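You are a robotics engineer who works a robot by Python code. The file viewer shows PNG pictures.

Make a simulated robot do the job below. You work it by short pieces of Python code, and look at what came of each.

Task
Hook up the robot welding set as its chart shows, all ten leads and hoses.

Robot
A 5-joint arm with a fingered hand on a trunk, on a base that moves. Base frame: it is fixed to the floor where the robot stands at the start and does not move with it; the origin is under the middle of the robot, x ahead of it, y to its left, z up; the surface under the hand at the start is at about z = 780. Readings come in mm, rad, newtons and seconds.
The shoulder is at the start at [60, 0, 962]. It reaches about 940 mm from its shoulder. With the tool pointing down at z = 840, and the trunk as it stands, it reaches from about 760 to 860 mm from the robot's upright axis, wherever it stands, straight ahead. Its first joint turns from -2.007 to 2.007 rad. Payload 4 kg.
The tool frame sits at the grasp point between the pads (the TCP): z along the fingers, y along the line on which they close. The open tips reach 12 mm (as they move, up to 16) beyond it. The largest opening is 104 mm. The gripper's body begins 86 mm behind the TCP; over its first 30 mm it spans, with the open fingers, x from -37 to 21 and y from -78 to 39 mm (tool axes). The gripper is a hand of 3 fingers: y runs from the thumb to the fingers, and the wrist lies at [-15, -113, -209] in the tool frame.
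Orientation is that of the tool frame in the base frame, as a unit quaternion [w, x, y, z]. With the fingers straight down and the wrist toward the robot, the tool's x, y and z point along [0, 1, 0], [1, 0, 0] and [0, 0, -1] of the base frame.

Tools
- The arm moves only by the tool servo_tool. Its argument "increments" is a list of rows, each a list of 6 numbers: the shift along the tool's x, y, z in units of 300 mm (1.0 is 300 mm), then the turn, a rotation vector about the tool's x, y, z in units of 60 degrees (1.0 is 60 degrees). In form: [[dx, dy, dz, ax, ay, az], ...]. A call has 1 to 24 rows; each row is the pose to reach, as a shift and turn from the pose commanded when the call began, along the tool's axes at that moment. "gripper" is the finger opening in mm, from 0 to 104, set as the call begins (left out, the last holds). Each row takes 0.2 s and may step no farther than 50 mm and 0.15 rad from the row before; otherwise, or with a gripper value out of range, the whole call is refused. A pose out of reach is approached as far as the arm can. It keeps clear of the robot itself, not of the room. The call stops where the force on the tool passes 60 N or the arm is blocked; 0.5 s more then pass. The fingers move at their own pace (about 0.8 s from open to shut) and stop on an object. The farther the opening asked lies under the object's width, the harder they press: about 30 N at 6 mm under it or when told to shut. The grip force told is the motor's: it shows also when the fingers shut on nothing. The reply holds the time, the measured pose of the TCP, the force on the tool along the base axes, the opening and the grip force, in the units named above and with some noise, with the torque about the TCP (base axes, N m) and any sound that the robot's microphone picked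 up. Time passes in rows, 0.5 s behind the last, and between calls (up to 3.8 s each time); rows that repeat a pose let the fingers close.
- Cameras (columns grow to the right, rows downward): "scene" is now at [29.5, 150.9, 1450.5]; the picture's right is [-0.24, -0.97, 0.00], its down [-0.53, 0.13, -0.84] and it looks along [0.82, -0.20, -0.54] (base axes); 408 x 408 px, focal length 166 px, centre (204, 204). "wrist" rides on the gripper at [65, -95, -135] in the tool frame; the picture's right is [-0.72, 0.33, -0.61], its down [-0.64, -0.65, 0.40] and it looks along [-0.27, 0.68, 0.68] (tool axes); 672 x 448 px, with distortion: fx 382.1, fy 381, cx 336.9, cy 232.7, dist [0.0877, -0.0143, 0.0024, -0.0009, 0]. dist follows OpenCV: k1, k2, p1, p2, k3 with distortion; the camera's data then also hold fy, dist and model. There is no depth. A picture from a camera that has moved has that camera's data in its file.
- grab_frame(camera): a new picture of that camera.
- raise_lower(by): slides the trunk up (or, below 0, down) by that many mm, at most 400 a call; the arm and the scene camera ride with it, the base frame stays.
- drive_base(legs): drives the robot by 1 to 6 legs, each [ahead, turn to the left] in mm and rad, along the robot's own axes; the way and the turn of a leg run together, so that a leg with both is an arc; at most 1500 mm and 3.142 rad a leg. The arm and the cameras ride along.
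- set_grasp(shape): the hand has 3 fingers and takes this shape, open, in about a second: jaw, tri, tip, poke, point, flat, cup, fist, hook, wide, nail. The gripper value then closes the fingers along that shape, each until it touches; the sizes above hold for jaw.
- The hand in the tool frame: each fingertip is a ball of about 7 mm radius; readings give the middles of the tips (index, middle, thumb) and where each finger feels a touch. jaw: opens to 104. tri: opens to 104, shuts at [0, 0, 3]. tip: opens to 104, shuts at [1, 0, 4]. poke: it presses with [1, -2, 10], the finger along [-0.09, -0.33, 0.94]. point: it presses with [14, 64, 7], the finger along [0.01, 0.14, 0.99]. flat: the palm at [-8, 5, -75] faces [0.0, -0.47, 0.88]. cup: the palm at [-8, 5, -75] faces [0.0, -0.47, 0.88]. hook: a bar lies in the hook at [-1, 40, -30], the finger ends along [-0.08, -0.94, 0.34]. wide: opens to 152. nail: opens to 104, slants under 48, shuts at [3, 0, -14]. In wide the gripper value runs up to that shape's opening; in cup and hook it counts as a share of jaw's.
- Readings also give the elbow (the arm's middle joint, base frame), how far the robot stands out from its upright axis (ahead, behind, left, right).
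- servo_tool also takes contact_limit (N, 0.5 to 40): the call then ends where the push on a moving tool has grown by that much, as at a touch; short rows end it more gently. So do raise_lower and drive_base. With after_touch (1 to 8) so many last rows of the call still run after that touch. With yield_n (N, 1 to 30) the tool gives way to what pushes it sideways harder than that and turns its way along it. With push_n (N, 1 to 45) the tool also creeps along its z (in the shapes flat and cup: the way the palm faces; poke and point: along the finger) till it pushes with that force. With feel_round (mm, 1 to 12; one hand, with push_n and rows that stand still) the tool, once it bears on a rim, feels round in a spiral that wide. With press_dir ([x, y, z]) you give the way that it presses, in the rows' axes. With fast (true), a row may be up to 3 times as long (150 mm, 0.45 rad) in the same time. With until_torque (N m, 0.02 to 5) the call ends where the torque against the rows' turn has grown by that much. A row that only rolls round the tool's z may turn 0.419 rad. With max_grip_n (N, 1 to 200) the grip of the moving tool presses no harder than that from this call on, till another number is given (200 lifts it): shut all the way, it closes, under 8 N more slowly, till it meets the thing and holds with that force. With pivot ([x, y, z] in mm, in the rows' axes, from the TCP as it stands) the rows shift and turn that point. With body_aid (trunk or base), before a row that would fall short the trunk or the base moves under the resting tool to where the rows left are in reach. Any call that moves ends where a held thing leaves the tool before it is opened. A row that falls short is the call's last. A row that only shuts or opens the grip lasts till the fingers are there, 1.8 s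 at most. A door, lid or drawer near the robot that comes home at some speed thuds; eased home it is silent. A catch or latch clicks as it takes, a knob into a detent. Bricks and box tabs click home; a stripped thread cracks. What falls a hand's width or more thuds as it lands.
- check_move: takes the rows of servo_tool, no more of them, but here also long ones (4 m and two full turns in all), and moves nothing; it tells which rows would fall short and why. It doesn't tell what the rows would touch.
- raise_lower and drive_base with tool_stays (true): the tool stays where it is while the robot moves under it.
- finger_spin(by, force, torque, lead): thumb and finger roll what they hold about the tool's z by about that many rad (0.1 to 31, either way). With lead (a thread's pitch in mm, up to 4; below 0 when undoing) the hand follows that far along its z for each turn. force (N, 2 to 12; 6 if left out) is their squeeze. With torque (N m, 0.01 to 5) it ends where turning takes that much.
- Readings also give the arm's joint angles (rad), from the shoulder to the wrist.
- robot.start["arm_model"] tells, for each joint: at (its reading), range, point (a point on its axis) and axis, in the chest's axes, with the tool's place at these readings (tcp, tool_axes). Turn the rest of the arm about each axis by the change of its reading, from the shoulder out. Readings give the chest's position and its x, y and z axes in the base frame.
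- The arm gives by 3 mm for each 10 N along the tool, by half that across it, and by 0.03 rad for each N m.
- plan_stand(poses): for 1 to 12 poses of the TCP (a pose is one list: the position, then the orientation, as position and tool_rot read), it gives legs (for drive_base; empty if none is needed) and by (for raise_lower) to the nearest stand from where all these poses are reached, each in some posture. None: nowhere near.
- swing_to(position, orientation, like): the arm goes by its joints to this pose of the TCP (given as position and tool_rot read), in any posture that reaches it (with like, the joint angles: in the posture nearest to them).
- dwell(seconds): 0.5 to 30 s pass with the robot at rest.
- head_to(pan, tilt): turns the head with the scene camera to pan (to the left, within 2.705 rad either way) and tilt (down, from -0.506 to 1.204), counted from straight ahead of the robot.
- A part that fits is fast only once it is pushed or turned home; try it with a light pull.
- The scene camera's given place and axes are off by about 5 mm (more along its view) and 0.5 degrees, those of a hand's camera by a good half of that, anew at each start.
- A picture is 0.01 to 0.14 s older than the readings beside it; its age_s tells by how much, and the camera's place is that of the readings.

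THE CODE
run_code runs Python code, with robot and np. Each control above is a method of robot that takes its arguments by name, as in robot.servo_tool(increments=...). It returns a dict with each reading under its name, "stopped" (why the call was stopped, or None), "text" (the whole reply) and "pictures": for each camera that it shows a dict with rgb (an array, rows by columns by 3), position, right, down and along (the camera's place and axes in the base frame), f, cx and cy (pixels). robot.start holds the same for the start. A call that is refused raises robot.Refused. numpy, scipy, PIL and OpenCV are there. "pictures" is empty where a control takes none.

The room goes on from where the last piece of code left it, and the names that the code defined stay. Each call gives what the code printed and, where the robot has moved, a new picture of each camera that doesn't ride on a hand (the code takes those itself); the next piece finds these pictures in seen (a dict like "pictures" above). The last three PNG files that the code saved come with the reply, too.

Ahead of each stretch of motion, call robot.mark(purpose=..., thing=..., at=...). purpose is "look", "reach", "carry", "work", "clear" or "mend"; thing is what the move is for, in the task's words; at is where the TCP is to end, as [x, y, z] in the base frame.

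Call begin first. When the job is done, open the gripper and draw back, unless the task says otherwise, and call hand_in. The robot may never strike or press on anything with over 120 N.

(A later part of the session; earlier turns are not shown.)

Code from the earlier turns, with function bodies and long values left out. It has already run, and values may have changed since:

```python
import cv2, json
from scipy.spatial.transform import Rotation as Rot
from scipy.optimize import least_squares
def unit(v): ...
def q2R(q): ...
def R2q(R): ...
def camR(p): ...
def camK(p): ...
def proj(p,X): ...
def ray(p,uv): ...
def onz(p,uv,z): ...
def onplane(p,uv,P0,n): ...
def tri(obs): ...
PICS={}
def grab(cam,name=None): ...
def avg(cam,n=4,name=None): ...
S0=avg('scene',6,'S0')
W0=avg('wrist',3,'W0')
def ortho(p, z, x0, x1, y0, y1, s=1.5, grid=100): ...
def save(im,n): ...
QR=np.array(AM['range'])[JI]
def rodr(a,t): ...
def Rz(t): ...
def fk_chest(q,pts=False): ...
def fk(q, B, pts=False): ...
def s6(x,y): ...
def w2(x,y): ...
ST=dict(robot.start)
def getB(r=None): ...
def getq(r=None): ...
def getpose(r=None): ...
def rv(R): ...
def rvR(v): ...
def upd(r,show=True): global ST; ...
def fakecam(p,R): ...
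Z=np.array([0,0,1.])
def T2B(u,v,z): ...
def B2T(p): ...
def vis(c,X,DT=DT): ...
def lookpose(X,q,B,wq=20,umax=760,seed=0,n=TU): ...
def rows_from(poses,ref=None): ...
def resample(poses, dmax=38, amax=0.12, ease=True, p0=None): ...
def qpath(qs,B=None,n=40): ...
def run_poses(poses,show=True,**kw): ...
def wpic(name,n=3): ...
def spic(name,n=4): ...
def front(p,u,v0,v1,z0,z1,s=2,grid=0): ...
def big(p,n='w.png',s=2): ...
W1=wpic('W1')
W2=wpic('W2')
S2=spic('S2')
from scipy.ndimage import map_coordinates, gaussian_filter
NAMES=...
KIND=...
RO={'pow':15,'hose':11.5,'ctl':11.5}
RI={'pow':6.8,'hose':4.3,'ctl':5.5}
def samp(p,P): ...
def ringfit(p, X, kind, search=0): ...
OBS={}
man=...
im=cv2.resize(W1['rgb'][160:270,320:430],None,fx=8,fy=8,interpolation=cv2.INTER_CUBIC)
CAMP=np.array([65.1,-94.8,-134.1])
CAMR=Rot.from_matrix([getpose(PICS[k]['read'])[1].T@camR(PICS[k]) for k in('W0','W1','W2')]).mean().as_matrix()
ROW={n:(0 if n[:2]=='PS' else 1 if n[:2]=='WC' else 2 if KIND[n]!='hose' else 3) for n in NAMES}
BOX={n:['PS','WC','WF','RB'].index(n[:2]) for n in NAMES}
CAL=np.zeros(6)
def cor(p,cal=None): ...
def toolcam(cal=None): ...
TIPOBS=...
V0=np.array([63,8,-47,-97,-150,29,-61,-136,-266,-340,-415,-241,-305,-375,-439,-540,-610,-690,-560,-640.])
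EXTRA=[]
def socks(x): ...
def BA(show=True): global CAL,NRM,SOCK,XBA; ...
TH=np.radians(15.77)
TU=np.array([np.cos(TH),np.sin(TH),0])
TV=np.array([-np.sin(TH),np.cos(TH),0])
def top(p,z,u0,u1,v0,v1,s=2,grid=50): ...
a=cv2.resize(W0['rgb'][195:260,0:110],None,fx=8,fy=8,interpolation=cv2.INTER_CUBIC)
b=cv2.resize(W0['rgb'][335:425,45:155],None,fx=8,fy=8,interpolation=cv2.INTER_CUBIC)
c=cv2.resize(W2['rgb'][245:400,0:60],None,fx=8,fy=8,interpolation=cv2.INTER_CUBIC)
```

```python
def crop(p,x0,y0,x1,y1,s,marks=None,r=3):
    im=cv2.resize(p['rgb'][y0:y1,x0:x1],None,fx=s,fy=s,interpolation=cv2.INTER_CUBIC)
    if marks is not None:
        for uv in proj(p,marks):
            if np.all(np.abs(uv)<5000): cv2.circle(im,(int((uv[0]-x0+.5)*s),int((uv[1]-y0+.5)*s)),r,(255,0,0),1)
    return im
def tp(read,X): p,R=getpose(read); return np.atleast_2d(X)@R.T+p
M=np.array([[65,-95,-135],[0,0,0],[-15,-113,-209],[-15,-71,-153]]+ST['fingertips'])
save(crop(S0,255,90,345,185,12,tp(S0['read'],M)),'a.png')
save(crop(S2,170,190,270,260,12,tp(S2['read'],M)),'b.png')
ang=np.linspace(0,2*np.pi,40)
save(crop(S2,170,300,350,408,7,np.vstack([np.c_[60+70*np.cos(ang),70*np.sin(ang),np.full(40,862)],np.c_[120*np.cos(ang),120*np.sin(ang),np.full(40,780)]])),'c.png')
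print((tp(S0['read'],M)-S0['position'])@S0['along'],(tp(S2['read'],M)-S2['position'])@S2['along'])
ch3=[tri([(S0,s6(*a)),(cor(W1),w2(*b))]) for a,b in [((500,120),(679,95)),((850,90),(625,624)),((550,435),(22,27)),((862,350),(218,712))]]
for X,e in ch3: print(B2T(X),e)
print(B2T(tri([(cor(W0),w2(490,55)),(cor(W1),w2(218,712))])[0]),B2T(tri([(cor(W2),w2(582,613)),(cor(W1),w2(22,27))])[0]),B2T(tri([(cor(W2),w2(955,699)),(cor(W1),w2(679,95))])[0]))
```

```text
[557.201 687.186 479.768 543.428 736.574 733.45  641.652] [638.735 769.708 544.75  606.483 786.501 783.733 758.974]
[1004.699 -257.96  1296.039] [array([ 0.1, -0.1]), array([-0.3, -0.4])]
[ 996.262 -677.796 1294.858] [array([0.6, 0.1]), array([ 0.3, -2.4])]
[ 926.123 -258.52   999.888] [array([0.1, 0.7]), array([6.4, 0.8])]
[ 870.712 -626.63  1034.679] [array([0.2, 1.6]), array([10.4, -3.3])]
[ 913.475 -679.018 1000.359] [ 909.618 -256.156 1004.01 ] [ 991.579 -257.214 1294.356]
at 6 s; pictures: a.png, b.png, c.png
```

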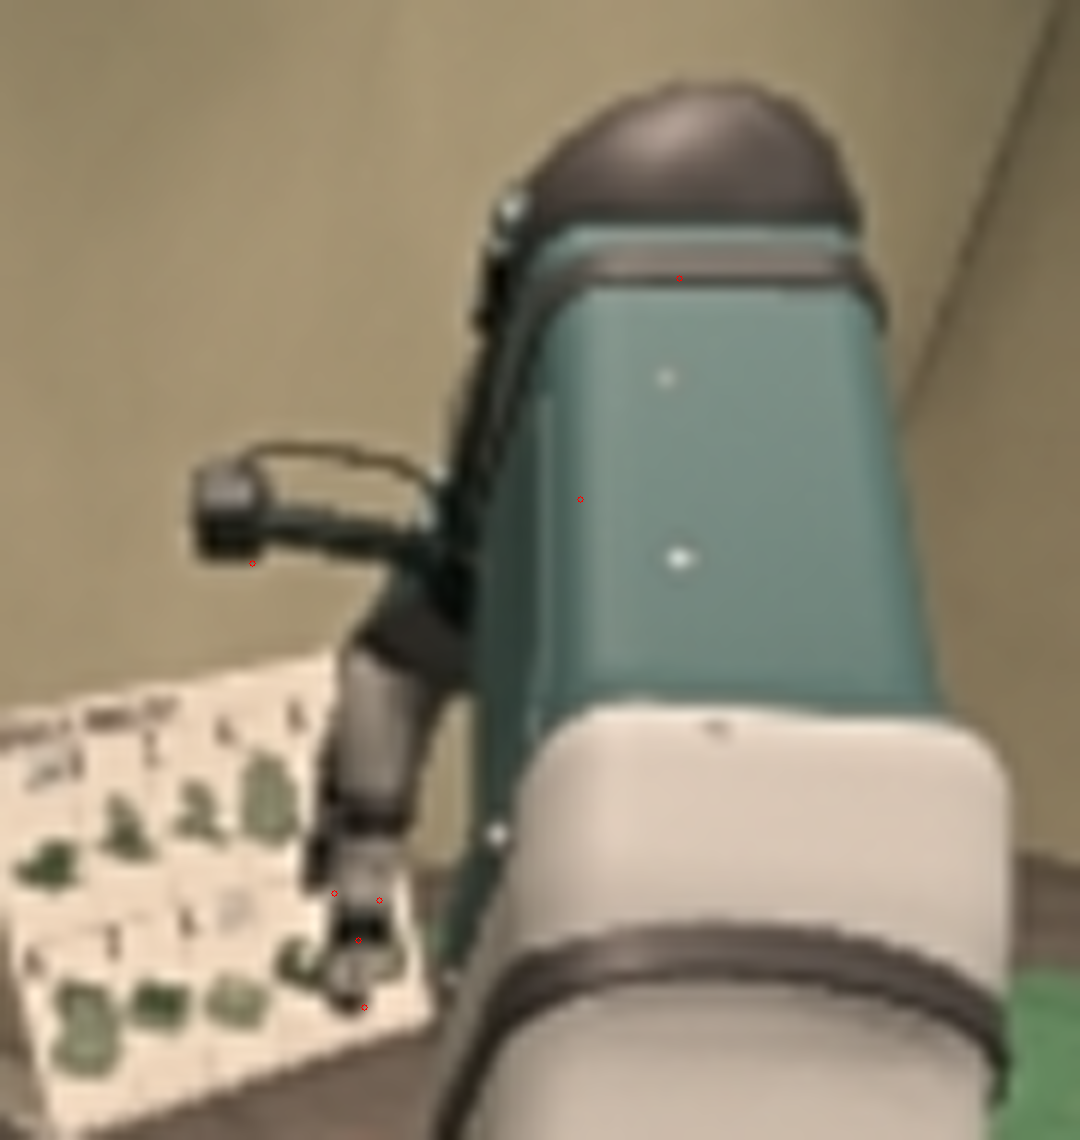

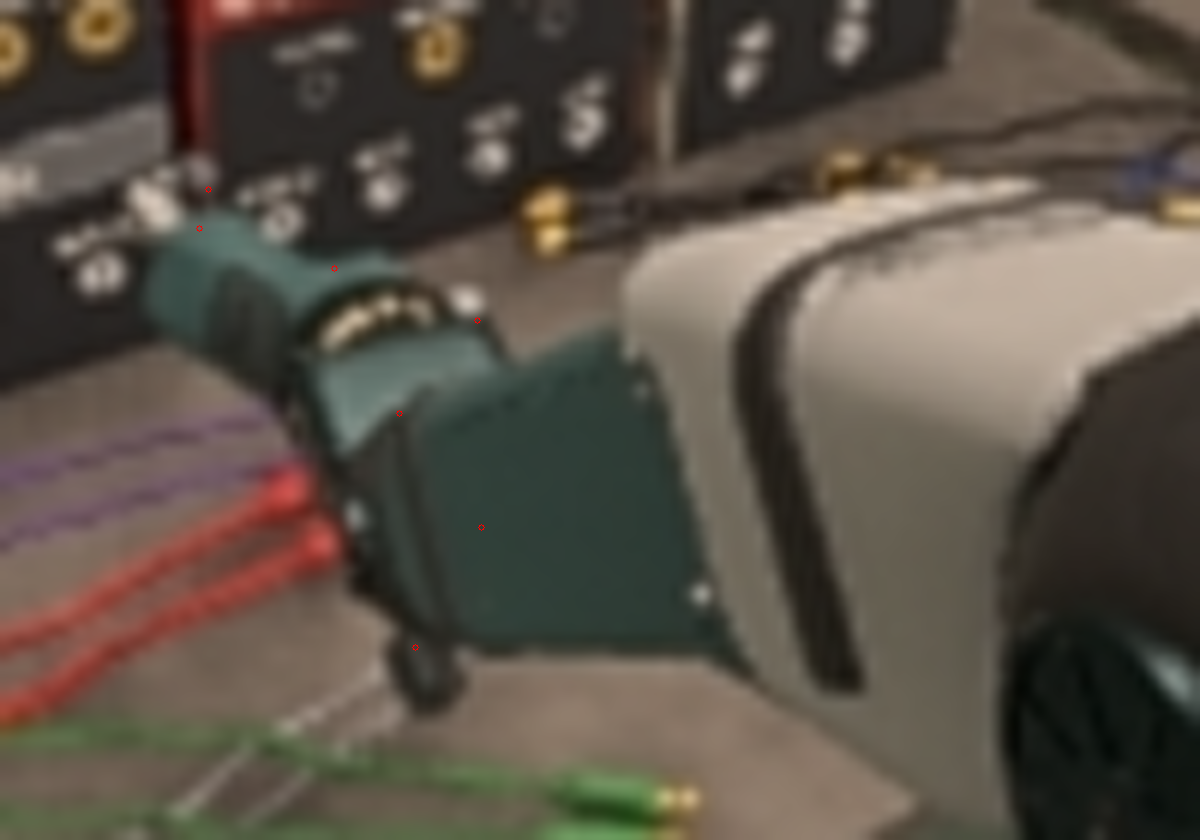

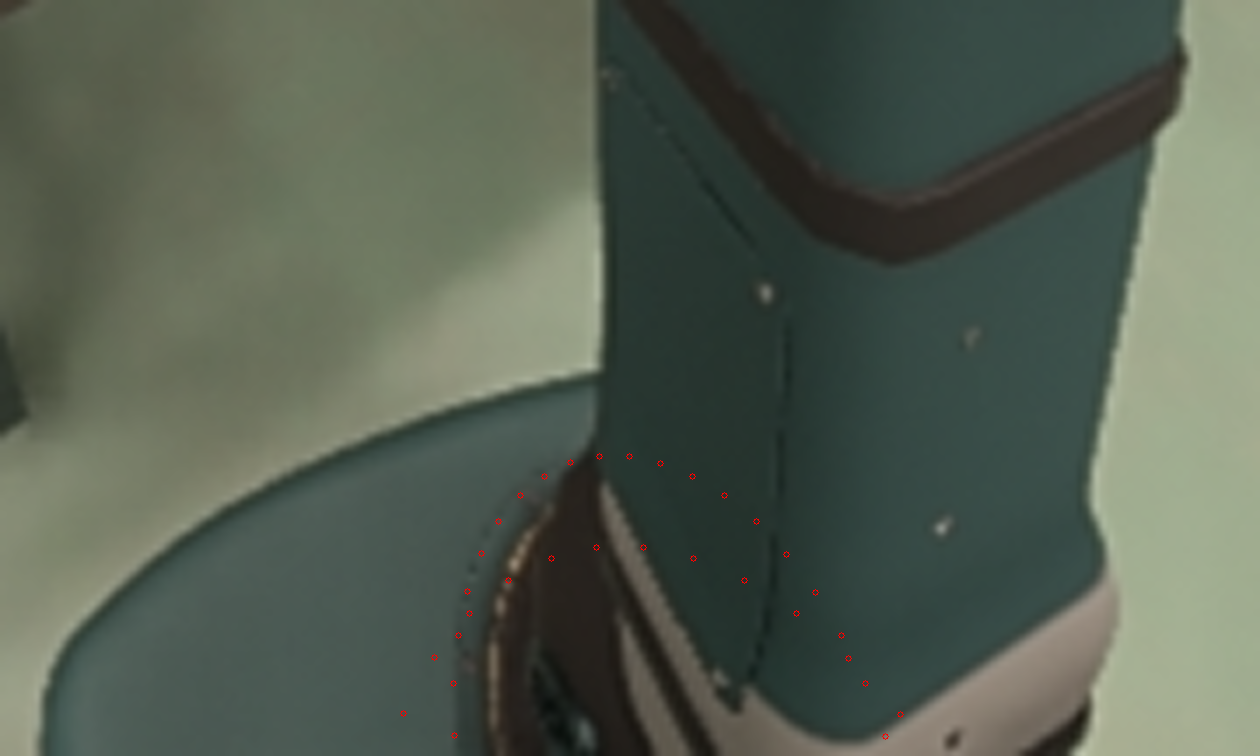

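```python
tc=toolcam()
print('DIP',onplane(tc,[[354,205]],[14,0,0],np.array([1.,0,0])),'PIP',onplane(tc,[[378,192]],[17,0,0],np.array([1.,0,0])),'thumbIP',onplane(tc,[w2(563,797)],[10,0,0],np.array([1.,0,0])))
def ik5(pt,dt,Pw,Dw,B,q0,lim=True):
    pt=np.array(pt,float); dt=unit(dt); Dw=unit(Dw)
    def res(q):
        p,R=fk(q,B); return np.r_[p+R@pt-Pw,(R@dt-Dw)*300]
    o=least_squares(res,np.clip(q0,QR[:,0]+.011,QR[:,1]-.011),bounds=(QR[:,0]+.01,QR[:,1]-.01),xtol=1e-9,ftol=1e-9)
    return o.x,np.linalg.norm(o.fun)
def seg(a,b,r0,r1,n):
    t=np.linspace(0,1,n)[:,None]; return np.c_[np.array(a)*(1-t)+np.array(b)*t,r0*(1-t)+r1*t]
def hand_sph(w):
    y=w/2+7; f=w/104; S=[]
    for xt,xm in((6,12),(-11,-16)):
        tip=(xt,y,4); dip=(xt+.25*(xm-xt),(y+15)*(1-f)+62*f,-7*(1-f)-16*f); pip=(xt+.55*(xm-xt),41*(1-f)+58*f,-24*(1-f)-36*f); mcp=(xm,29,-66)
        S+=[seg(tip,dip,7,9,3),seg(dip,pip,9,10,4),seg(pip,mcp,10,12,5)]
    tip=(0,-y,3); ip=(0,(-y-14)*(1-f)-58*f,-17*(1-f)-23*f); mp=(0,-39*(1-f)-48*f,-48); cm=(0,-33,-85)
    S+=[seg(tip,ip,7.5,10,4),seg(ip,mp,10,12,4),seg(mp,cm,13,19,4)]
    for x in(-18,3): S+=[seg((x,20,-80),(x,-45,-110),19,19,5)]
    S+=[seg((-15,-40,-112),(-15,-71,-153),30,40,4),seg((-15,-71,-153),(-15,-113,-209),42,50,4),np.array([[69.5,-106,-146,17]]),seg((69,-106,-146),(0,-80,-150),7,7,5)]
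    return np.vstack(S)
HS={}
def robot_sph(q,B,w):
    w=round(w)
    if w not in HS: HS[w]=hand_sph(w)
    p,R,P=fk(q,B,True); H=HS[w].copy(); H[:,:3]=H[:,:3]@R.T+p
    return np.vstack([H,seg(P[3],P[2],50,60,8),seg(P[2],P[1],60,62,7)])
BOXES={'PS':((882,1150),(-185,92),(780,1128)),'WF':((882,1150),(-490,-200),(780,1000)),'RB':((882,1150),(-742,-508),(780,1000)),'table':((440,1200),(-858,192),(745,780))}
PLUGGED={}
def clear(q,B,w,skip=()):
    S=robot_sph(q,B,w); T=B2T(S[:,:3]); r=S[:,3]; out={}
    for n,b in BOXES.items():
        b=np.array(b); d=np.maximum(b[:,0]-T,T-b[:,1]); dd=np.linalg.norm(np.maximum(d,0),axis=1)+np.minimum(d.max(1),0)-r; out[n]=(dd.min(),int(dd.argmin()))
    e=unit([81,0,293]); nn=np.array([e[2],0,-e[0]]); L=T-np.array([911,0,1000]); C=np.stack([L@nn,T[:,1],L@e],1); b=np.array([(0,10),(-680,-256),(0,305)])
    d=np.maximum(b[:,0]-C,C-b[:,1]); dd=np.linalg.norm(np.maximum(d,0),axis=1)+np.minimum(d.max(1),0)-r; out['chart']=(dd.min(),int(dd.argmin()))
    for n in PLUGGED:
        if n in skip: continue
        s=B2T(SOCK[n]); uu=np.clip(T[:,0],s[0]-40,s[0]); dd=np.sqrt((T[:,0]-uu)**2+(T[:,1]-s[1])**2+(T[:,2]-s[2])**2)-r-{'pow':11,'ctl':9.5,'hose':8}[KIND[n]]; out[n]=(dd.min(),int(dd.argmin()))
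    return out
def worst(c,k=3,notable=False): return [(n,round(v[0],1),v[1]) for n,v in sorted(c.items(),key=lambda x:x[1][0]) if not(notable and n=='table')][:k]
def mkB(u,v,h,z): p=T2B(u,v,0); return np.array([p[0],p[1],TH+np.radians(h),z])
def ang(d): t=B2T(d); return np.degrees(np.arctan2(t[1],t[0]))
def pdir(a): a=np.radians(a); return np.cos(a)*TU+np.sin(a)*TV
def ptool(s,phi): f=np.radians(phi); return np.array([s*np.cos(f),0,np.sin(f)]),np.array([s*np.sin(f),0,-np.cos(f)])
GP=np.array([-1.5,0,3.5])
def yaw_to(P,B):
    sh=np.array([B[0]+60*np.cos(B[2]),B[1]+60*np.sin(B[2])]); d=P[:2]-sh; return -(np.arctan2(d[1],d[0])-B[2])
def grasp_ik(P,s,phi,flip,B,beta=0):
    pt,up=ptool(s,phi); up=rodr(pt,np.radians(beta)*s)@up; best=None
    for r in((2.8,-2.8) if flip else (0,)):
        q,e=ik5(GP,up,P,Z,B,[yaw_to(P,B),1.2,1.0,1.5 if flip else .3,r])
        if best is None or e<best[1]: best=(q,e)
    q,e=best; p,R=fk(q,B); return q,e,ang(R@pt)
def ins_ik(n,pt,B,D=21,back=0,q0=None):
    P=SOCK[n]-TU*(D+back); return ik5(GP,pt,P,TU,B,q0 if q0 is not None else [yaw_to(P,B),1.0,1.0,0.9,1.57*np.sign(pt[0])])
PL={'teal':(726,-446,89),'white':(610,-368,100),'blue':(533,-460,120),'blueB':(488,-488,122),'black':(790,-432,85),'yellow':(598,-771,-132),'orange':(520,-763,-132),'orangeB':(465,-710,-145),'purple':(795,-266,-97),'red':(738,-183,-85),'grey':(648,-273,-77),'green':(505,-203,-125)}
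for cz in(1150,1300):
  for (u,v) in[(250,-150),(250,-300),(250,-500)]:
    B=mkB(u,v,0,cz); print('--- stand',u,v,cz)
    for n,(a,b,c) in PL.items():
        o=[]
        for s,phi in((-1,17),(1,26)):
            flip=(c>0)==(s<0); q,e,an=grasp_ik(T2B(a,b,790),s,phi,flip,B)
            o.append(f"s{s} {'F' if flip else 'N'} e={e:.0f} off={(an-c+180)%360-180:.0f} q={q.round(2)} {worst(clear(q,B,30),1,True)}")
        print(n,*o)
```

```text
, 54)] s1 N e=25 off=-22 q=[-0.32  1.02  2.56 -1.19  0.68] [('WF', np.float64(201.4), 6)]
blue s-1 F e=0 off=0 q=[-0.16  0.85  2.2   0.8   2.67] [('WF', np.float64(176.2), 60)] s1 N e=79 off=-59 q=[-0.04  1.52  2.56 -1.8   0.71] [('WF', np.float64(204.9), 67)]
blueB s-1 F e=0 off=-8 q=[-0.04  0.82  2.35  0.67  2.67] [('WF', np.float64(220.3), 60)] s1 N e=87 off=-70 q=[ 0.11  1.72  2.56 -2.    0.72] [('RB', np.float64(192.0), 67)]
black s-1 F e=0 off=34 q=[-0.13  1.24  1.12  1.48  2.67] [('WF', np.float64(-63.2), 52)] s1 N e=0 off=-21 q=[-0.07  0.91  2.22 -0.76  0.68] [('WF', np.float64(42.3), 2)]
yellow s-1 N e=0 off=21 q=[ 0.74  0.82  2.43 -0.81 -0.47] [('RB', np.float64(225.8), 6)] s1 F e=0 off=-26 q=[ 0.67  1.15  1.43  1.33 -2.46] [('RB', np.float64(123.2), 60)]
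orange s-1 N e=10 off=13 q=[ 0.88  0.85  2.56 -0.96 -0.47] [('RB', np.float64(299.3), 6)] s1 F e=0 off=-34 q=[ 0.8   1.05  1.69  1.17 -2.46] [('RB', np.float64(204.5), 60)]
orangeB s-1 N e=66 off=23 q=[ 0.92  1.02  2.56 -1.08 -0.47] [('RB', np.float64(330.4), 6)] s1 F e=0 off=-21 q=[ 0.8   0.96  1.97  0.98 -2.46] [('RB', np.float64(242.4), 60)]
purple s-1 N e=0 off=54 q=[-0.46  0.9   1.99 -0.45 -0.47] [('WF', np.float64(43.4), 14)] s1 F e=10 off=6 q=[-0.51  1.71  0.21  1.97 -2.47] [('PS', np.float64(-67.6), 60)]
red s-1 N e=0 off=53 q=[-0.65  0.9   2.01 -0.46 -0.47] [('PS', np.float64(106.2), 14)] s1 F e=5 off=5 q=[-0.7   1.71  0.21  1.98 -2.46] [('PS', np.float64(5.6), 60)]
grey s-1 N e=0 off=43 q=[-0.6   0.82  2.4  -0.78 -0.47] [('WF', np.float64(194.8), 14)] s1 F e=0 off=-4 q=[-0.68  1.17  1.38  1.37 -2.46] [('PS', np.float64(87.4), 60)]
green s-1 N e=0 off=114 q=[-1.    0.83  2.54 -0.93 -0.47] [('PS', np.float64(353.0), 14)] s1 F e=0 off=67 q=[-1.09  1.08  1.61  1.22 -2.46] [('PS', np.float64(271.1), 54)]
--- stand 250 -150 1300
teal s-1 F e=4 off=-14 q=[0.63 1.91 0.21 1.72 2.67] [('RB', np.float64(12.2), 60)] s1 N e=0 off=-68 q=[ 0.69  1.37  1.83 -0.82  0.68] [('WF', np.float64(129.3), 2)]
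white s-1 F e=0 off=-26 q=[0.64 1.4  1.4  1.04 2.67] [('WF', np.float64(125.8), 60)] s1 N e=0 off=-81 q=[ 0.72  1.43  2.17 -1.23  0.68] [('WF', np.float64(246.7), 2)]
blue s-1 F e=0 off=-64 q=[0.96 1.42 1.35 1.08 2.67] [('RB', np.float64(232.0), 60)] s1 N e=0 off=-120 q=[ 1.04  1.42  2.14 -1.19  0.68] [('WF', np.float64(334.5), 54)]
blueB s-1 F e=0 off=-74 q=[1.1  1.42 1.35 1.08 2.67] [('RB', np.float64(292.1), 60)] s1 N e=0 off=-130 q=[ 1.18  1.42  2.14 -1.19  0.68] [('WF', np.float64(364.8), 54)]
black s-1 F e=36 off=-5 q=[0.54 1.88 0.21 1.68 2.68] [('WF', np.float64(-19.8), 60)] s1 N e=0 off=-59 q=[ 0.59  1.39  1.68 -0.69  0.68] [('WF', np.float64(61.6), 2)]
yellow s-1 N e=0 off=-2 q=[ 1.13  1.53  1.05 -0.14 -0.47] [('RB', np.float64(229.4), 11)] s1 F e=154 off=-42 q=[ 1.08  1.82  0.21  1.56 -2.59] [('RB', np.float64(220.9), 60)]
orange s-1 N e=0 off=-7 q=[ 1.23  1.45  1.26 -0.27 -0.47] [('RB', np.float64(306.6), 11)] s1 F e=127 off=-50 q=[ 1.18  1.83  0.21  1.6  -2.56] [('RB', np.float64(279.7), 60)]
orangeB s-1 N e=0 off=2 q=[ 1.29  1.36  1.55 -0.47 -0.47] [('RB', np.float64(361.0), 11)] s1 F e=80 off=-43 q=[ 1.24  1.87  0.21  1.66 -2.51] [('RB', np.float64(313.6), 60)]
purple s-1 N e=0 off=15 q=[ 0.22  1.31  1.83 -0.7  -0.47] [('WF', np.float64(31.2), 18)] s1 F e=21 off=-32 q=[ 0.16  1.92  0.21  1.73 -2.47] [('WF', np.float64(-75.6), 52)]
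red s-1 N e=0 off=12 q=[ 0.07  1.31  2.03 -0.9  -0.47] [('PS', np.float64(89.4), 18)] s1 F e=0 off=-35 q=[-0.    1.65  0.84  1.42 -2.46] [('PS', np.float64(-57.0), 60)]
grey s-1 N e=0 off=-11 q=[ 0.34  1.35  2.19 -1.1  -0.47] [('WF', np.float64(178.0), 18)] s1 F e=0 off=-58 q=[ 0.25  1.49  1.26  1.16 -2.46] [('WF', np.float64(29.2), 60)]
green s-1 N e=0 off=42 q=[ 0.24  1.63  2.43 -1.62 -0.47] [('PS', np.float64(214.8), 67)] s1 F e=0 off=-1 q=[ 0.1   1.37  1.85  0.69 -2.46] [('PS', np.float64(173.3), 60)]
--- stand 250 -300 1300
teal s-1 F e=0 off=2 q=[0.35 1.54 1.03 1.28 2.67] [('WF', np.float64(-8.4), 60)] s1 N e=0 off=-53 q=[ 0.41  1.38  2.01 -1.02  0.68] [('WF', np.float64(119.1), 2)]
white s-1 F e=0 off=-2 q=[0.24 1.34 1.65 0.86 2.67] [('WF', np.float64(103.1), 60)] s1 N e=0 off=-59 q=[ 0.33  1.52  2.27 -1.42  0.68] [('WF', np.float64(232.4), 2)]
blue s-1 F e=0 off=-45 q=[0.64 1.32 1.76 0.77 2.67] [('RB', np.float64(202.7), 60)] s1 N e=0 off=-103 q=[ 0.75  1.59  2.32 -1.53  0.68] [('RB', np.float64(324.9), 2)]
blueB s-1 F e=0 off=-58 q=[0.83 1.31 1.81 0.72 2.67] [('RB', np.float64(264.3), 60)] s1 N e=0 off=-116 q=[ 0.94  1.62  2.33 -1.58  0.68] [('RB', np.float64(377.9), 0)]
black s-1 F e=0 off=10 q=[0.28 1.77 0.49 1.58 2.67] [('WF', np.float64(-57.9), 52)] s1 N e=0 off=-44 q=[ 0.34  1.37  1.86 -0.86  0.68] [('WF', np.float64(52.5), 2)]
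yellow s-1 N e=0 off=5 q=[ 1.01  1.34  1.66 -0.55 -0.47] [('RB', np.float64(229.1), 8)] s1 F e=59 off=-41 q=[ 0.96  1.89  0.21  1.69 -2.5 ] [('RB', np.float64(170.1), 60)]
orange s-1 N e=0 off=-2 q=[ 1.14  1.31  1.8  -0.67 -0.47] [('RB', np.float64(306.5), 11)] s1 F e=28 off=-49 q=[ 1.08  1.92  0.21  1.72 -2.48] [('RB', np.float64(245.2), 60)]
orangeB s-1 N e=0 off=8 q=[ 1.2   1.3   2.01 -0.87 -0.47] [('RB', np.float64(360.9), 11)] s1 F e=0 off=-40 q=[ 1.13  1.69  0.76  1.46 -2.46] [('RB', np.float64(284.2), 60)]
purple s-1 N e=0 off=33 q=[-0.08  1.31  1.87 -0.74 -0.47] [('WF', np.float64(34.5), 18)] s1 F e=13 off=-15 q=[-0.14  1.93  0.21  1.74 -2.47] [('WF', np.float64(-62.4), 53)]
red s-1 N e=0 off=32 q=[-0.28  1.3   1.99 -0.85 -0.47] [('PS', np.float64(95.8), 18)] s1 F e=0 off=-15 q=[-0.34  1.71  0.71  1.49 -2.46] [('PS', np.float64(-36.7), 60)]
grey s-1 N e=0 off=14 q=[-0.09  1.37  2.23 -1.16 -0.47] [('WF', np.float64(181.8), 18)] s1 F e=0 off=-33 q=[-0.18  1.46  1.36  1.09 -2.46] [('WF', np.float64(41.5), 60)]
green s-1 N e=0 off=84 q=[-0.48  1.59  2.41 -1.56 -0.47] [('PS', np.float64(241.3), 67)] s1 F e=0 off=40 q=[-0.62  1.37  1.8   0.74 -2.46] [('PS', np.float64(223.8), 60)]
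--- stand 250 -500 1300
teal s-1 F e=0 off=29 q=[-0.12  1.49  1.16  1.2   2.67] [('WF', np.float64(-17.3), 60)] s1 N e=0 off=-26 q=[-0.05  1.39  2.06 -1.08  0.68] [('WF', np.float64(106.7), 2)]
white s-1 F e=0 off=34 q=[-0.4   1.36  1.57  0.92  2.67] [('WF', np.float64(101.2), 54)] s1 N e=0 off=-22 q=[-0.31  1.49  2.24 -1.36  0.68] [('WF', np.float64(218.0), 6)]
blue s-1 F e=0 off=0 q=[-0.16  1.3   1.91  0.63  2.67] [('WF', np.float64(176.2), 60)] s1 N e=0 off=-59 q=[-0.03  1.7   2.36 -1.69  0.68] [('chart', np.float64(258.2), 67)]
blueB s-1 F e=0 off=-8 q=[-0.04  1.31  2.04  0.5   2.67] [('WF', np.float64(218.2), 61)] s1 N e=0 off=-69 q=[ 0.12  1.83  2.39 -1.85  0.68] [('RB', np.float64(251.3), 67)]
black s-1 F e=0 off=34 q=[-0.13  1.69  0.68  1.48  2.67] [('WF', np.float64(-63.2), 52)] s1 N e=0 off=-21 q=[-0.07  1.37  1.9  -0.9   0.68] [('WF', np.float64(42.3), 2)]
yellow s-1 N e=0 off=21 q=[ 0.74  1.32  2.11 -0.99 -0.47] [('RB', np.float64(225.8), 6)] s1 F e=0 off=-26 q=[ 0.67  1.56  1.07  1.28 -2.46] [('RB', np.float64(123.2), 60)]
orange s-1 N e=0 off=13 q=[ 0.88  1.37  2.24 -1.17 -0.47] [('RB', np.float64(303.6), 6)] s1 F e=0 off=-34 q=[ 0.8   1.46  1.37  1.08 -2.46] [('RB', np.float64(204.5), 60)]
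orangeB s-1 N e=0 off=24 q=[ 0.92  1.49  2.36 -1.42 -0.47] [('RB', np.float64(357.7), 6)] s1 F e=0 off=-21 q=[ 0.8   1.39  1.66  0.86 -2.46] [('RB', np.float64(242.4), 60)]
purple s-1 N e=0 off=54 q=[-0.46  1.33  1.7  -0.59 -0.47] [('WF', np.float64(43.4), 14)] s1 F e=49 off=8 q=[-0.52  1.9   0.21  1.7  -2.49] [('PS', np.float64(-28.6), 60)]
red s-1 N e=0 off=53 q=[-0.65  1.32  1.72 -0.61 -0.47] [('PS', np.float64(106.2), 14)] s1 F e=45 off=7 q=[-0.7   1.9   0.21  1.71 -2.49] [('PS', np.float64(40.5), 60)]
grey s-1 N e=0 off=43 q=[-0.6   1.31  2.08 -0.96 -0.47] [('WF', np.float64(194.8), 14)] s1 F e=0 off=-4 q=[-0.68  1.59  1.    1.32 -2.46] [('PS', np.float64(87.4), 60)]
green s-1 N e=0 off=114 q=[-1.    1.35  2.2  -1.11 -0.47] [('PS', np.float64(353.0), 14)] s1 F e=0 off=67 q=[-1.09  1.48  1.29  1.14 -2.46] [('PS', np.float64(271.1), 54)]
at 6 s; pictures: none, as the robot has not moved
```

```python
def worst(c,k=3,notable=False): return [(n,float(round(v[0],1)),v[1]) for n,v in sorted(c.items(),key=lambda x:x[1][0]) if not(notable and n=='table')][:k]
print('DIP',onplane(tc,[[354,205]],[14,0,0],np.array([1.,0,0])),'PIP',onplane(tc,[[378,192]],[17,0,0],np.array([1.,0,0])),'thumbIP',onplane(tc,[w2(563,797)],[10,0,0],np.array([1.,0,0])))
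SR,SC,SL=(250,-500),(250,-300),(250,-150)
plan=[('WC_BACK',SR,-1),('WC_OUT',SR,-1),('WF_HOT',SR,-1),('WF_COLD',SR,-1),('PS_MINUS',SR,1),('RB_JIG',SR,1),('WC_PUMP',SC,-1),('RB_AIR',SC,-1),('WF_AIR',SC,-1),('WF_GAS',SL,1),('RB_GAS',SL,1),('WF_CRASH',SL,-1),('RB_BUS',SL,-1),('RB_SENSOR',SL,-1),('PS_PLUS',SL,-1),('WF_POWER',SL,-1),('PS_ROBOT',SL,-1),('WF_CONTROL',SL,-1),('PS_FEEDER',SL,-1),('PS_COOLER',SL,-1)]
for cz in (1200,):
  PLUGGED={}
  for n,st,s in plan:
    B=mkB(*st,0,cz); pt,_=ptool(s,17 if s<0 else 26); q,e=ins_ik(n,pt,B,D=22 if s<0 else 19)
    print(n,s,round(e),q.round(2),worst(clear(q,B,28),3)); PLUGGED[n]=1
PLUGGED={}
```

```text
DIP [[ 14.     54.171 -10.916]] PIP [[ 17.     40.83  -37.568]] thumbIP [[ 10.    -53.247 -19.146]]
WC_BACK -1 0 [-0.62  1.2   1.11  0.53 -1.11] [('PS', 6.0, 12), ('WF', 35.1, 27), ('table', 36.4, 2)]
WC_OUT -1 0 [-0.71  1.36  0.79  0.68 -1.02] [('PS', 6.0, 12), ('table', 37.8, 2), ('WC_BACK', 40.5, 25)]
WF_HOT -1 0 [-0.39  1.04  1.51  0.34 -1.35] [('WF', 6.0, 12), ('table', 28.1, 2), ('chart', 42.1, 50)]
WF_COLD -1 0 [-0.49  1.09  1.39  0.4  -1.25] [('WF', 6.0, 12), ('PS', 10.0, 18), ('table', 29.2, 2)]
PS_MINUS 1 0 [-0.54  0.74  1.67  0.31  2.44] [('PS', 5.2, 0), ('WF', 9.8, 2), ('chart', 61.1, 10)]
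RB_JIG 1 0 [0.41 0.8  1.79 0.17 1.42] [('RB', 5.3, 0), ('chart', 60.8, 54), ('table', 107.4, 14)]
WC_PUMP -1 0 [-0.58  1.16  1.22  0.48 -1.15] [('PS', 6.0, 12), ('table', 35.8, 2), ('WC_OUT', 56.2, 26)]
RB_AIR -1 0 [ 0.51  1.13  1.34  0.4  -2.27] [('RB', 6.0, 12), ('table', 18.9, 2), ('RB_JIG', 30.5, 27)]
WF_AIR -1 0 [ 0.19  0.99  1.64  0.27 -1.95] [('WF', 6.0, 12), ('table', 22.2, 2), ('chart', 42.3, 50)]
WF_GAS 1 0 [0.46 1.01 1.67 0.06 1.36] [('WF_AIR', -6.6, 6), ('WF', 5.3, 0), ('table', 28.0, 14)]
RB_GAS 1 0 [0.7  1.19 1.25 0.23 1.09] [('RB', 5.3, 0), ('RB_AIR', 11.2, 6), ('table', 33.0, 12)]
WF_CRASH -1 0 [ 0.4   0.88  1.56  0.44 -2.16] [('WF', 6.0, 12), ('WF_GAS', 40.6, 2), ('chart', 45.5, 46)]
RB_BUS -1 0 [ 0.66  1.13  1.07  0.65 -2.43] [('RB', 6.0, 12), ('RB_GAS', 39.4, 2), ('WF', 39.9, 36)]
RB_SENSOR -1 0 [ 0.57  1.01  1.3   0.55 -2.34] [('RB', 6.0, 12), ('WF', 9.6, 18), ('WF_CRASH', 37.2, 36)]
PS_PLUS -1 0 [-0.16  0.65  1.73  0.53 -1.59] [('PS', 6.0, 12), ('PS_MINUS', 19.9, 24), ('WF', 77.3, 26)]
WF_POWER -1 0 [ 0.27  0.83  1.66  0.41 -2.04] [('WF', 6.0, 12), ('WF_HOT', 41.9, 2), ('WF_CRASH', 44.4, 24)]
PS_ROBOT -1 0 [-0.25  0.67  1.69  0.54 -1.5 ] [('PS', 6.0, 12), ('PS_PLUS', 16.7, 24), ('PS_MINUS', 68.1, 25)]
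WF_CONTROL -1 0 [ 0.14  0.8   1.72  0.38 -1.9 ] [('WF', 6.0, 12), ('PS', 15.6, 36), ('PS_MINUS', 21.2, 36)]
PS_FEEDER -1 0 [-0.34  0.7   1.63  0.56 -1.41] [('PS', 6.0, 12), ('PS_ROBOT', 22.7, 24), ('PS_PLUS', 69.6, 25)]
PS_COOLER -1 0 [-0.42  0.74  1.55  0.59 -1.32] [('PS', 6.0, 12), ('PS_FEEDER', 22.2, 24), ('PS_ROBOT', 75.2, 26)]
at 6 s; pictures: none, as the robot has not moved
```

```python
def s3(x,y): return np.array([(x+.5)/3-.5,(y+.5)/3-.5])
print('feet',B2T(onz(S0,[s3(505,1088),s3(521,1080),s3(445,1047),s3(815,860),s3(1035,695)],0)))
print('corners',B2T(onz(S0,[s3(428,942),s3(352,632),s3(372,835),s3(1168,520)],780)))
print(B2T(onz(S2,[[372/1,172],[389,174],[315,210]],780)))
save(np.hstack([crop(S0,110,230,290,408,4),crop(S2,110,230,290,408,4)]),'a.png')
B=mkB(250,-460,0,1220)
for n in('orange','orangeB','blue','blueB','white','teal'):
    a,b,c=PL[n]
    for phi in(14,17,22):
        q,e,an=grasp_ik(T2B(a,b,790),-1,phi,c>0,B); print(n,phi,round(e),round((an-c+180)%360-180),q.round(2),worst(clear(q,B,30),1,True))
for n in('WC_BACK','WC_OUT','WC_PUMP'):
    print(n,ins_ik(n,ptool(-1,17)[0],B))
```

```text
feet [[  485.228   170.459     0.   ]
 [  480.426   135.615     0.   ]
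 [  619.797   266.415     0.   ]
 [  514.365  -821.001     0.   ]
 [  565.146 -2220.721     0.   ]]
corners [[  436.074   190.147   780.   ]
 [ 1200.923   198.328   780.   ]
 [  623.1     229.941   780.   ]
 [  533.38  -2354.266   780.   ]]
[[  633.814 -2234.028   780.   ]
 [  522.648 -2320.049   780.   ]
 [  516.181 -1016.542   780.   ]]
orange 14 0 5 [ 0.96  1.07  2.36 -0.98 -0.39] [('RB', 306.5, 6)]
orange 17 0 9 [ 0.95  1.08  2.37 -1.01 -0.47] [('RB', 304.4, 6)]
orange 22 0 15 [ 0.94  1.1   2.38 -1.08 -0.59] [('RB', 302.1, 6)]
orangeB 14 0 15 [ 1.01  1.16  2.53 -1.23 -0.39] [('RB', 360.3, 6)]
orangeB 17 0 19 [ 1.    1.17  2.53 -1.26 -0.47] [('RB', 358.5, 6)]
orangeB 22 0 25 [ 0.98  1.2   2.53 -1.33 -0.59] [('RB', 356.4, 6)]
blue 14 0 -13 [0.01 1.05 2.11 0.66 2.75] [('WF', 179.3, 60)]
blue 17 0 -10 [0.02 1.06 2.09 0.69 2.67] [('WF', 175.6, 60)]
blue 22 0 -6 [0.04 1.08 2.06 0.74 2.55] [('WF', 168.1, 60)]
blueB 14 0 -24 [0.17 1.05 2.23 0.54 2.75] [('RB', 226.2, 60)]
blueB 17 0 -21 [0.18 1.06 2.22 0.57 2.67] [('RB', 223.4, 60)]
blueB 22 0 -18 [0.21 1.07 2.19 0.62 2.55] [('RB', 217.4, 60)]
white 14 0 25 [-0.29  1.11  1.82  0.9   2.75] [('WF', 106.9, 60)]
white 17 0 27 [-0.28  1.12  1.8   0.93  2.67] [('WF', 102.0, 60)]
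white 22 0 32 [-0.27  1.14  1.76  0.98  2.55] [('WF', 92.7, 60)]
teal 14 0 20 [-0.03  1.25  1.4   1.18  2.75] [('WF', -13.7, 60)]
teal 17 0 23 [-0.02  1.26  1.37  1.21  2.67] [('WF', -17.6, 60)]
teal 22 0 28 [-0.01  1.29  1.33  1.27  2.55] [('WF', -25.6, 60)]
WC_BACK (array([-0.572,  1.195,  1.205,  0.461, -1.162]), np.float64(3.025681178167094e-13))
WC_OUT (array([-0.662,  1.316,  0.942,  0.584, -1.069]), np.float64(1.619807103246881e-11))
WC_PUMP (array([-0.755,  1.673,  0.215,  0.913, -0.969]), np.float64(4.355799902160124))
at 6 s; pictures: a.png
```

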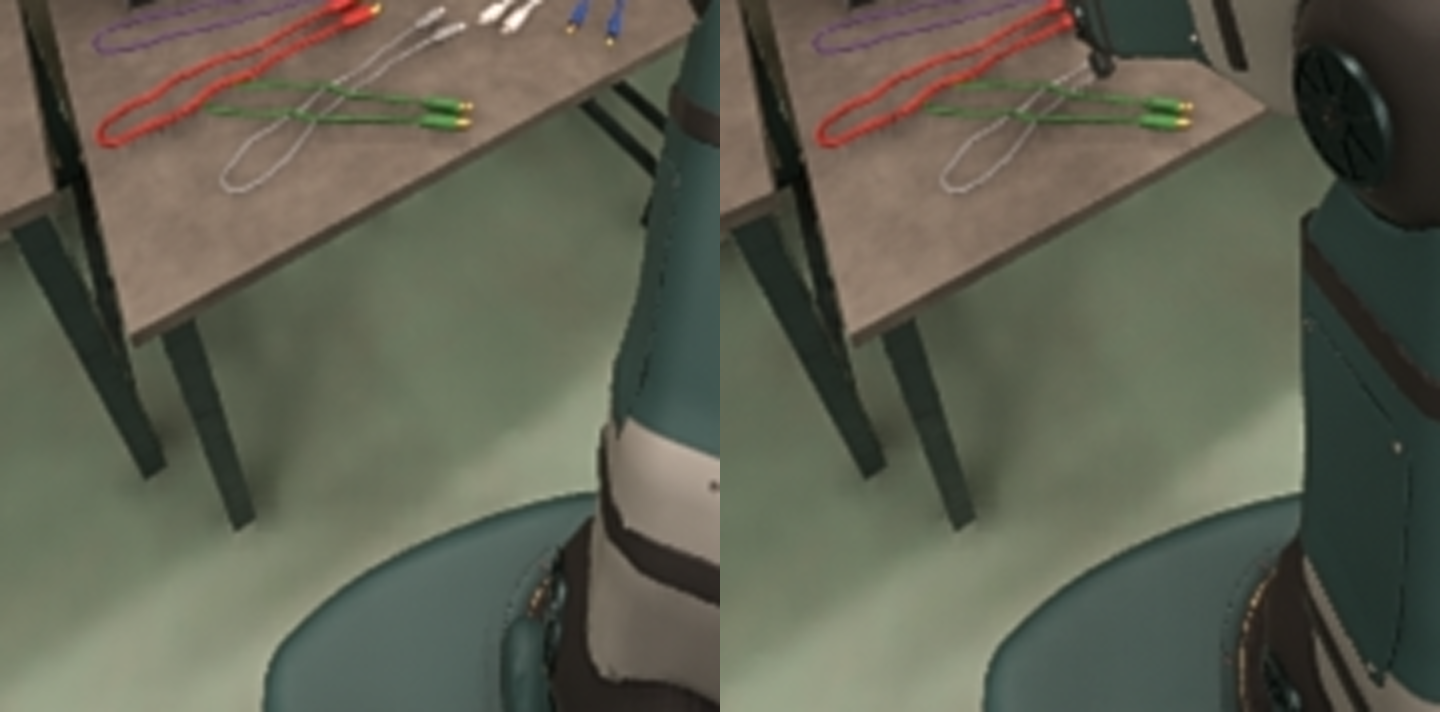

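```python
def simlegs(s,legs,n=12):
    x,y,h=s; out=[(x,y,h)]
    for L,t in legs:
        for i in range(n):
            d=t/n; c=L/n*(np.sinc(d/2/np.pi)); x+=c*np.cos(h+d/2); y+=c*np.sin(h+d/2); h+=d; out.append((x,y,h))
    return np.array(out)
def plan3(Bg,a1,a3,guess):
    s=getB()[:3]
    mk=lambda x:[[a1,x[0]],[x[1],0.],[a3,Bg[2]-s[2]-x[0]]]
    o=least_squares(lambda x:simlegs(s,mk(x))[-1][:2]-Bg[:2],guess); return [[float(a),float(b)] for a,b in mk(o.x)]
def legcheck(legs):
    tr=simlegs(getB()[:3],legs); T=B2T(np.c_[tr[:,:2],np.zeros(len(tr))]); q=getq(); cz=getB()[3]
    print('max u',T[:,0].max(),'legs',np.hypot(T[:,0]-480,T[:,1]-135).min(),np.hypot(T[:,0]-480,T[:,1]+800).min(),'arm',min((worst(clear(q,np.r_[t,cz],40),1)[0] for t in tr),key=lambda x:x[1]))
def brief(r):
    p,R=getpose(r) if 'position' in r else getpose()
    print('t',r.get('t'),'stop',r['stopped'],'T',B2T(p).round(1),'F',B2T(r['ft_force']).round(1),'w',r.get('gripper_width'),'ff',r.get('finger_force'),'q',getq().round(3),'cz',ST['chest position'][2])
    known=('t:','position','tool_rot','ft_force','wrist_torque','gripper_width','finger_force','shape','joint angles','elbow','joints allow','trunk travel','robot x','stands out','chest','head pan')
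    for l in r['text'].split('\n'):
        if not l.startswith(known): print('   ',l)
def mark(purpose,thing,at): robot.mark(purpose=purpose,thing=thing,at=[float(round(x,1)) for x in at])
Bg=mkB(255,-460,0,1230); a,b,c=PL['orange']; Ph=T2B(a,b,790+130)
qh,e,an=grasp_ik(Ph,-1,17,False,Bg); print(qh,e,an)
mark('reach','orange hose plug',Ph)
brief(upd(robot.raise_lower(by=float(1230-getB()[3])),False))
P=resample(qpath([qh])); print(len(P), robot.check_move(increments=rows_from(P))['text'], min(p[2] for p,R in P))
brief(run_poses(P,False,gripper=40))
legs=plan3(Bg,50,130,[-0.8,380]); print(legs); legcheck(legs)
```

```text
[ 0.963  0.631  2.556 -0.734 -0.469] 8.378122809045651 -124.00034973407398
t 9.4 stop None T [ 628.7 -145.7 1270.7] F [ 0.9  0.3 -0.3] w 103.8 ff 0.1 q [-0.099  0.126  2.217 -0.576 -1.201] cz 1230.4
    fingertips: [[5.5, 58.5, 3.2], [-10.3, 59.5, 4.3], [-0.1, -59.1, 1.9]]
19 every row is in reach
fingertips at the last pose, as now bent (base frame): [[322.0, -333.0, 915.0], [313.0, -347.0, 919.0], [222.0, -272.0, 918.0]] 921.5400837732475
t 13.8 stop None T [ 179.6 -365.8  920.1] F [0.9 0.3 0.2] w 40.6 ff 0.1 q [ 0.958  0.632  2.56  -0.742 -0.461] cz 1230.3
    fingertips: [[6.9, 27.0, 3.9], [-10.9, 27.3, 4.4], [-0.1, -28.4, 1.9]]
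[[50.0, -0.9662106783826517], [375.7939718691055, 0.0], [130.0, 1.2434491014221574]]
max u 254.99999999999991 legs 475.57464362692997 407.7070026379238 arm ('table', 127.5, 0)
at 14 s; pictures: scene
```

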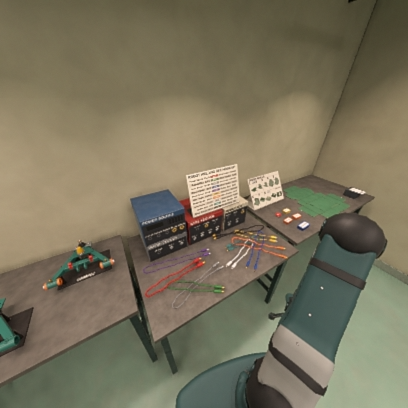

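```python
r=upd(robot.drive_base(legs=legs)); print(B2T(np.r_[getB()[:2],0]),np.degrees(getB()[2]-TH))
W3=wpic('W3'); big(W3); save(top(cor(W3),788,400,700,-900,-560,3),'o.png')
```

```text
t: 21.5
position: [704.0, -602.0, 919.2]
tool_rot: [0.078, 0.813, 0.564, -0.12]
ft_force: [0.6, -0.2, -0.1]
wrist_torque: [0.02, -0.02, -0.02]
gripper_width: 40.6
finger_force: 0.0
shape: jaw
fingertips: [[6.9, 27.0, 3.9], [-10.9, 27.3, 4.4], [-0.1, -28.4, 1.9]]
joint angles: [0.958, 0.632, 0.0, 2.559, 0.0, -0.74, -0.463]
elbow: [603.0, -508.1, 1479.5]
trunk travel left (down, up): [-743.0, 247.0]
robot x, y, heading: [368.2, -369.1, 0.232]
stands out: [328.0, 286.0, 326.0, 349.0]
chest position: [369.9, -369.5, 1231.2]
chest axes: [[0.9728, 0.2315, -0.0003], [-0.2315, 0.9728, 0.0], [0.0003, 0.0, 1.0]]
head pan, tilt: [-0.241, 0.574]
[ 254.792 -455.699    0.   ] -2.477379152964899
at 22 s; pictures: scene, w.png, o.png
```

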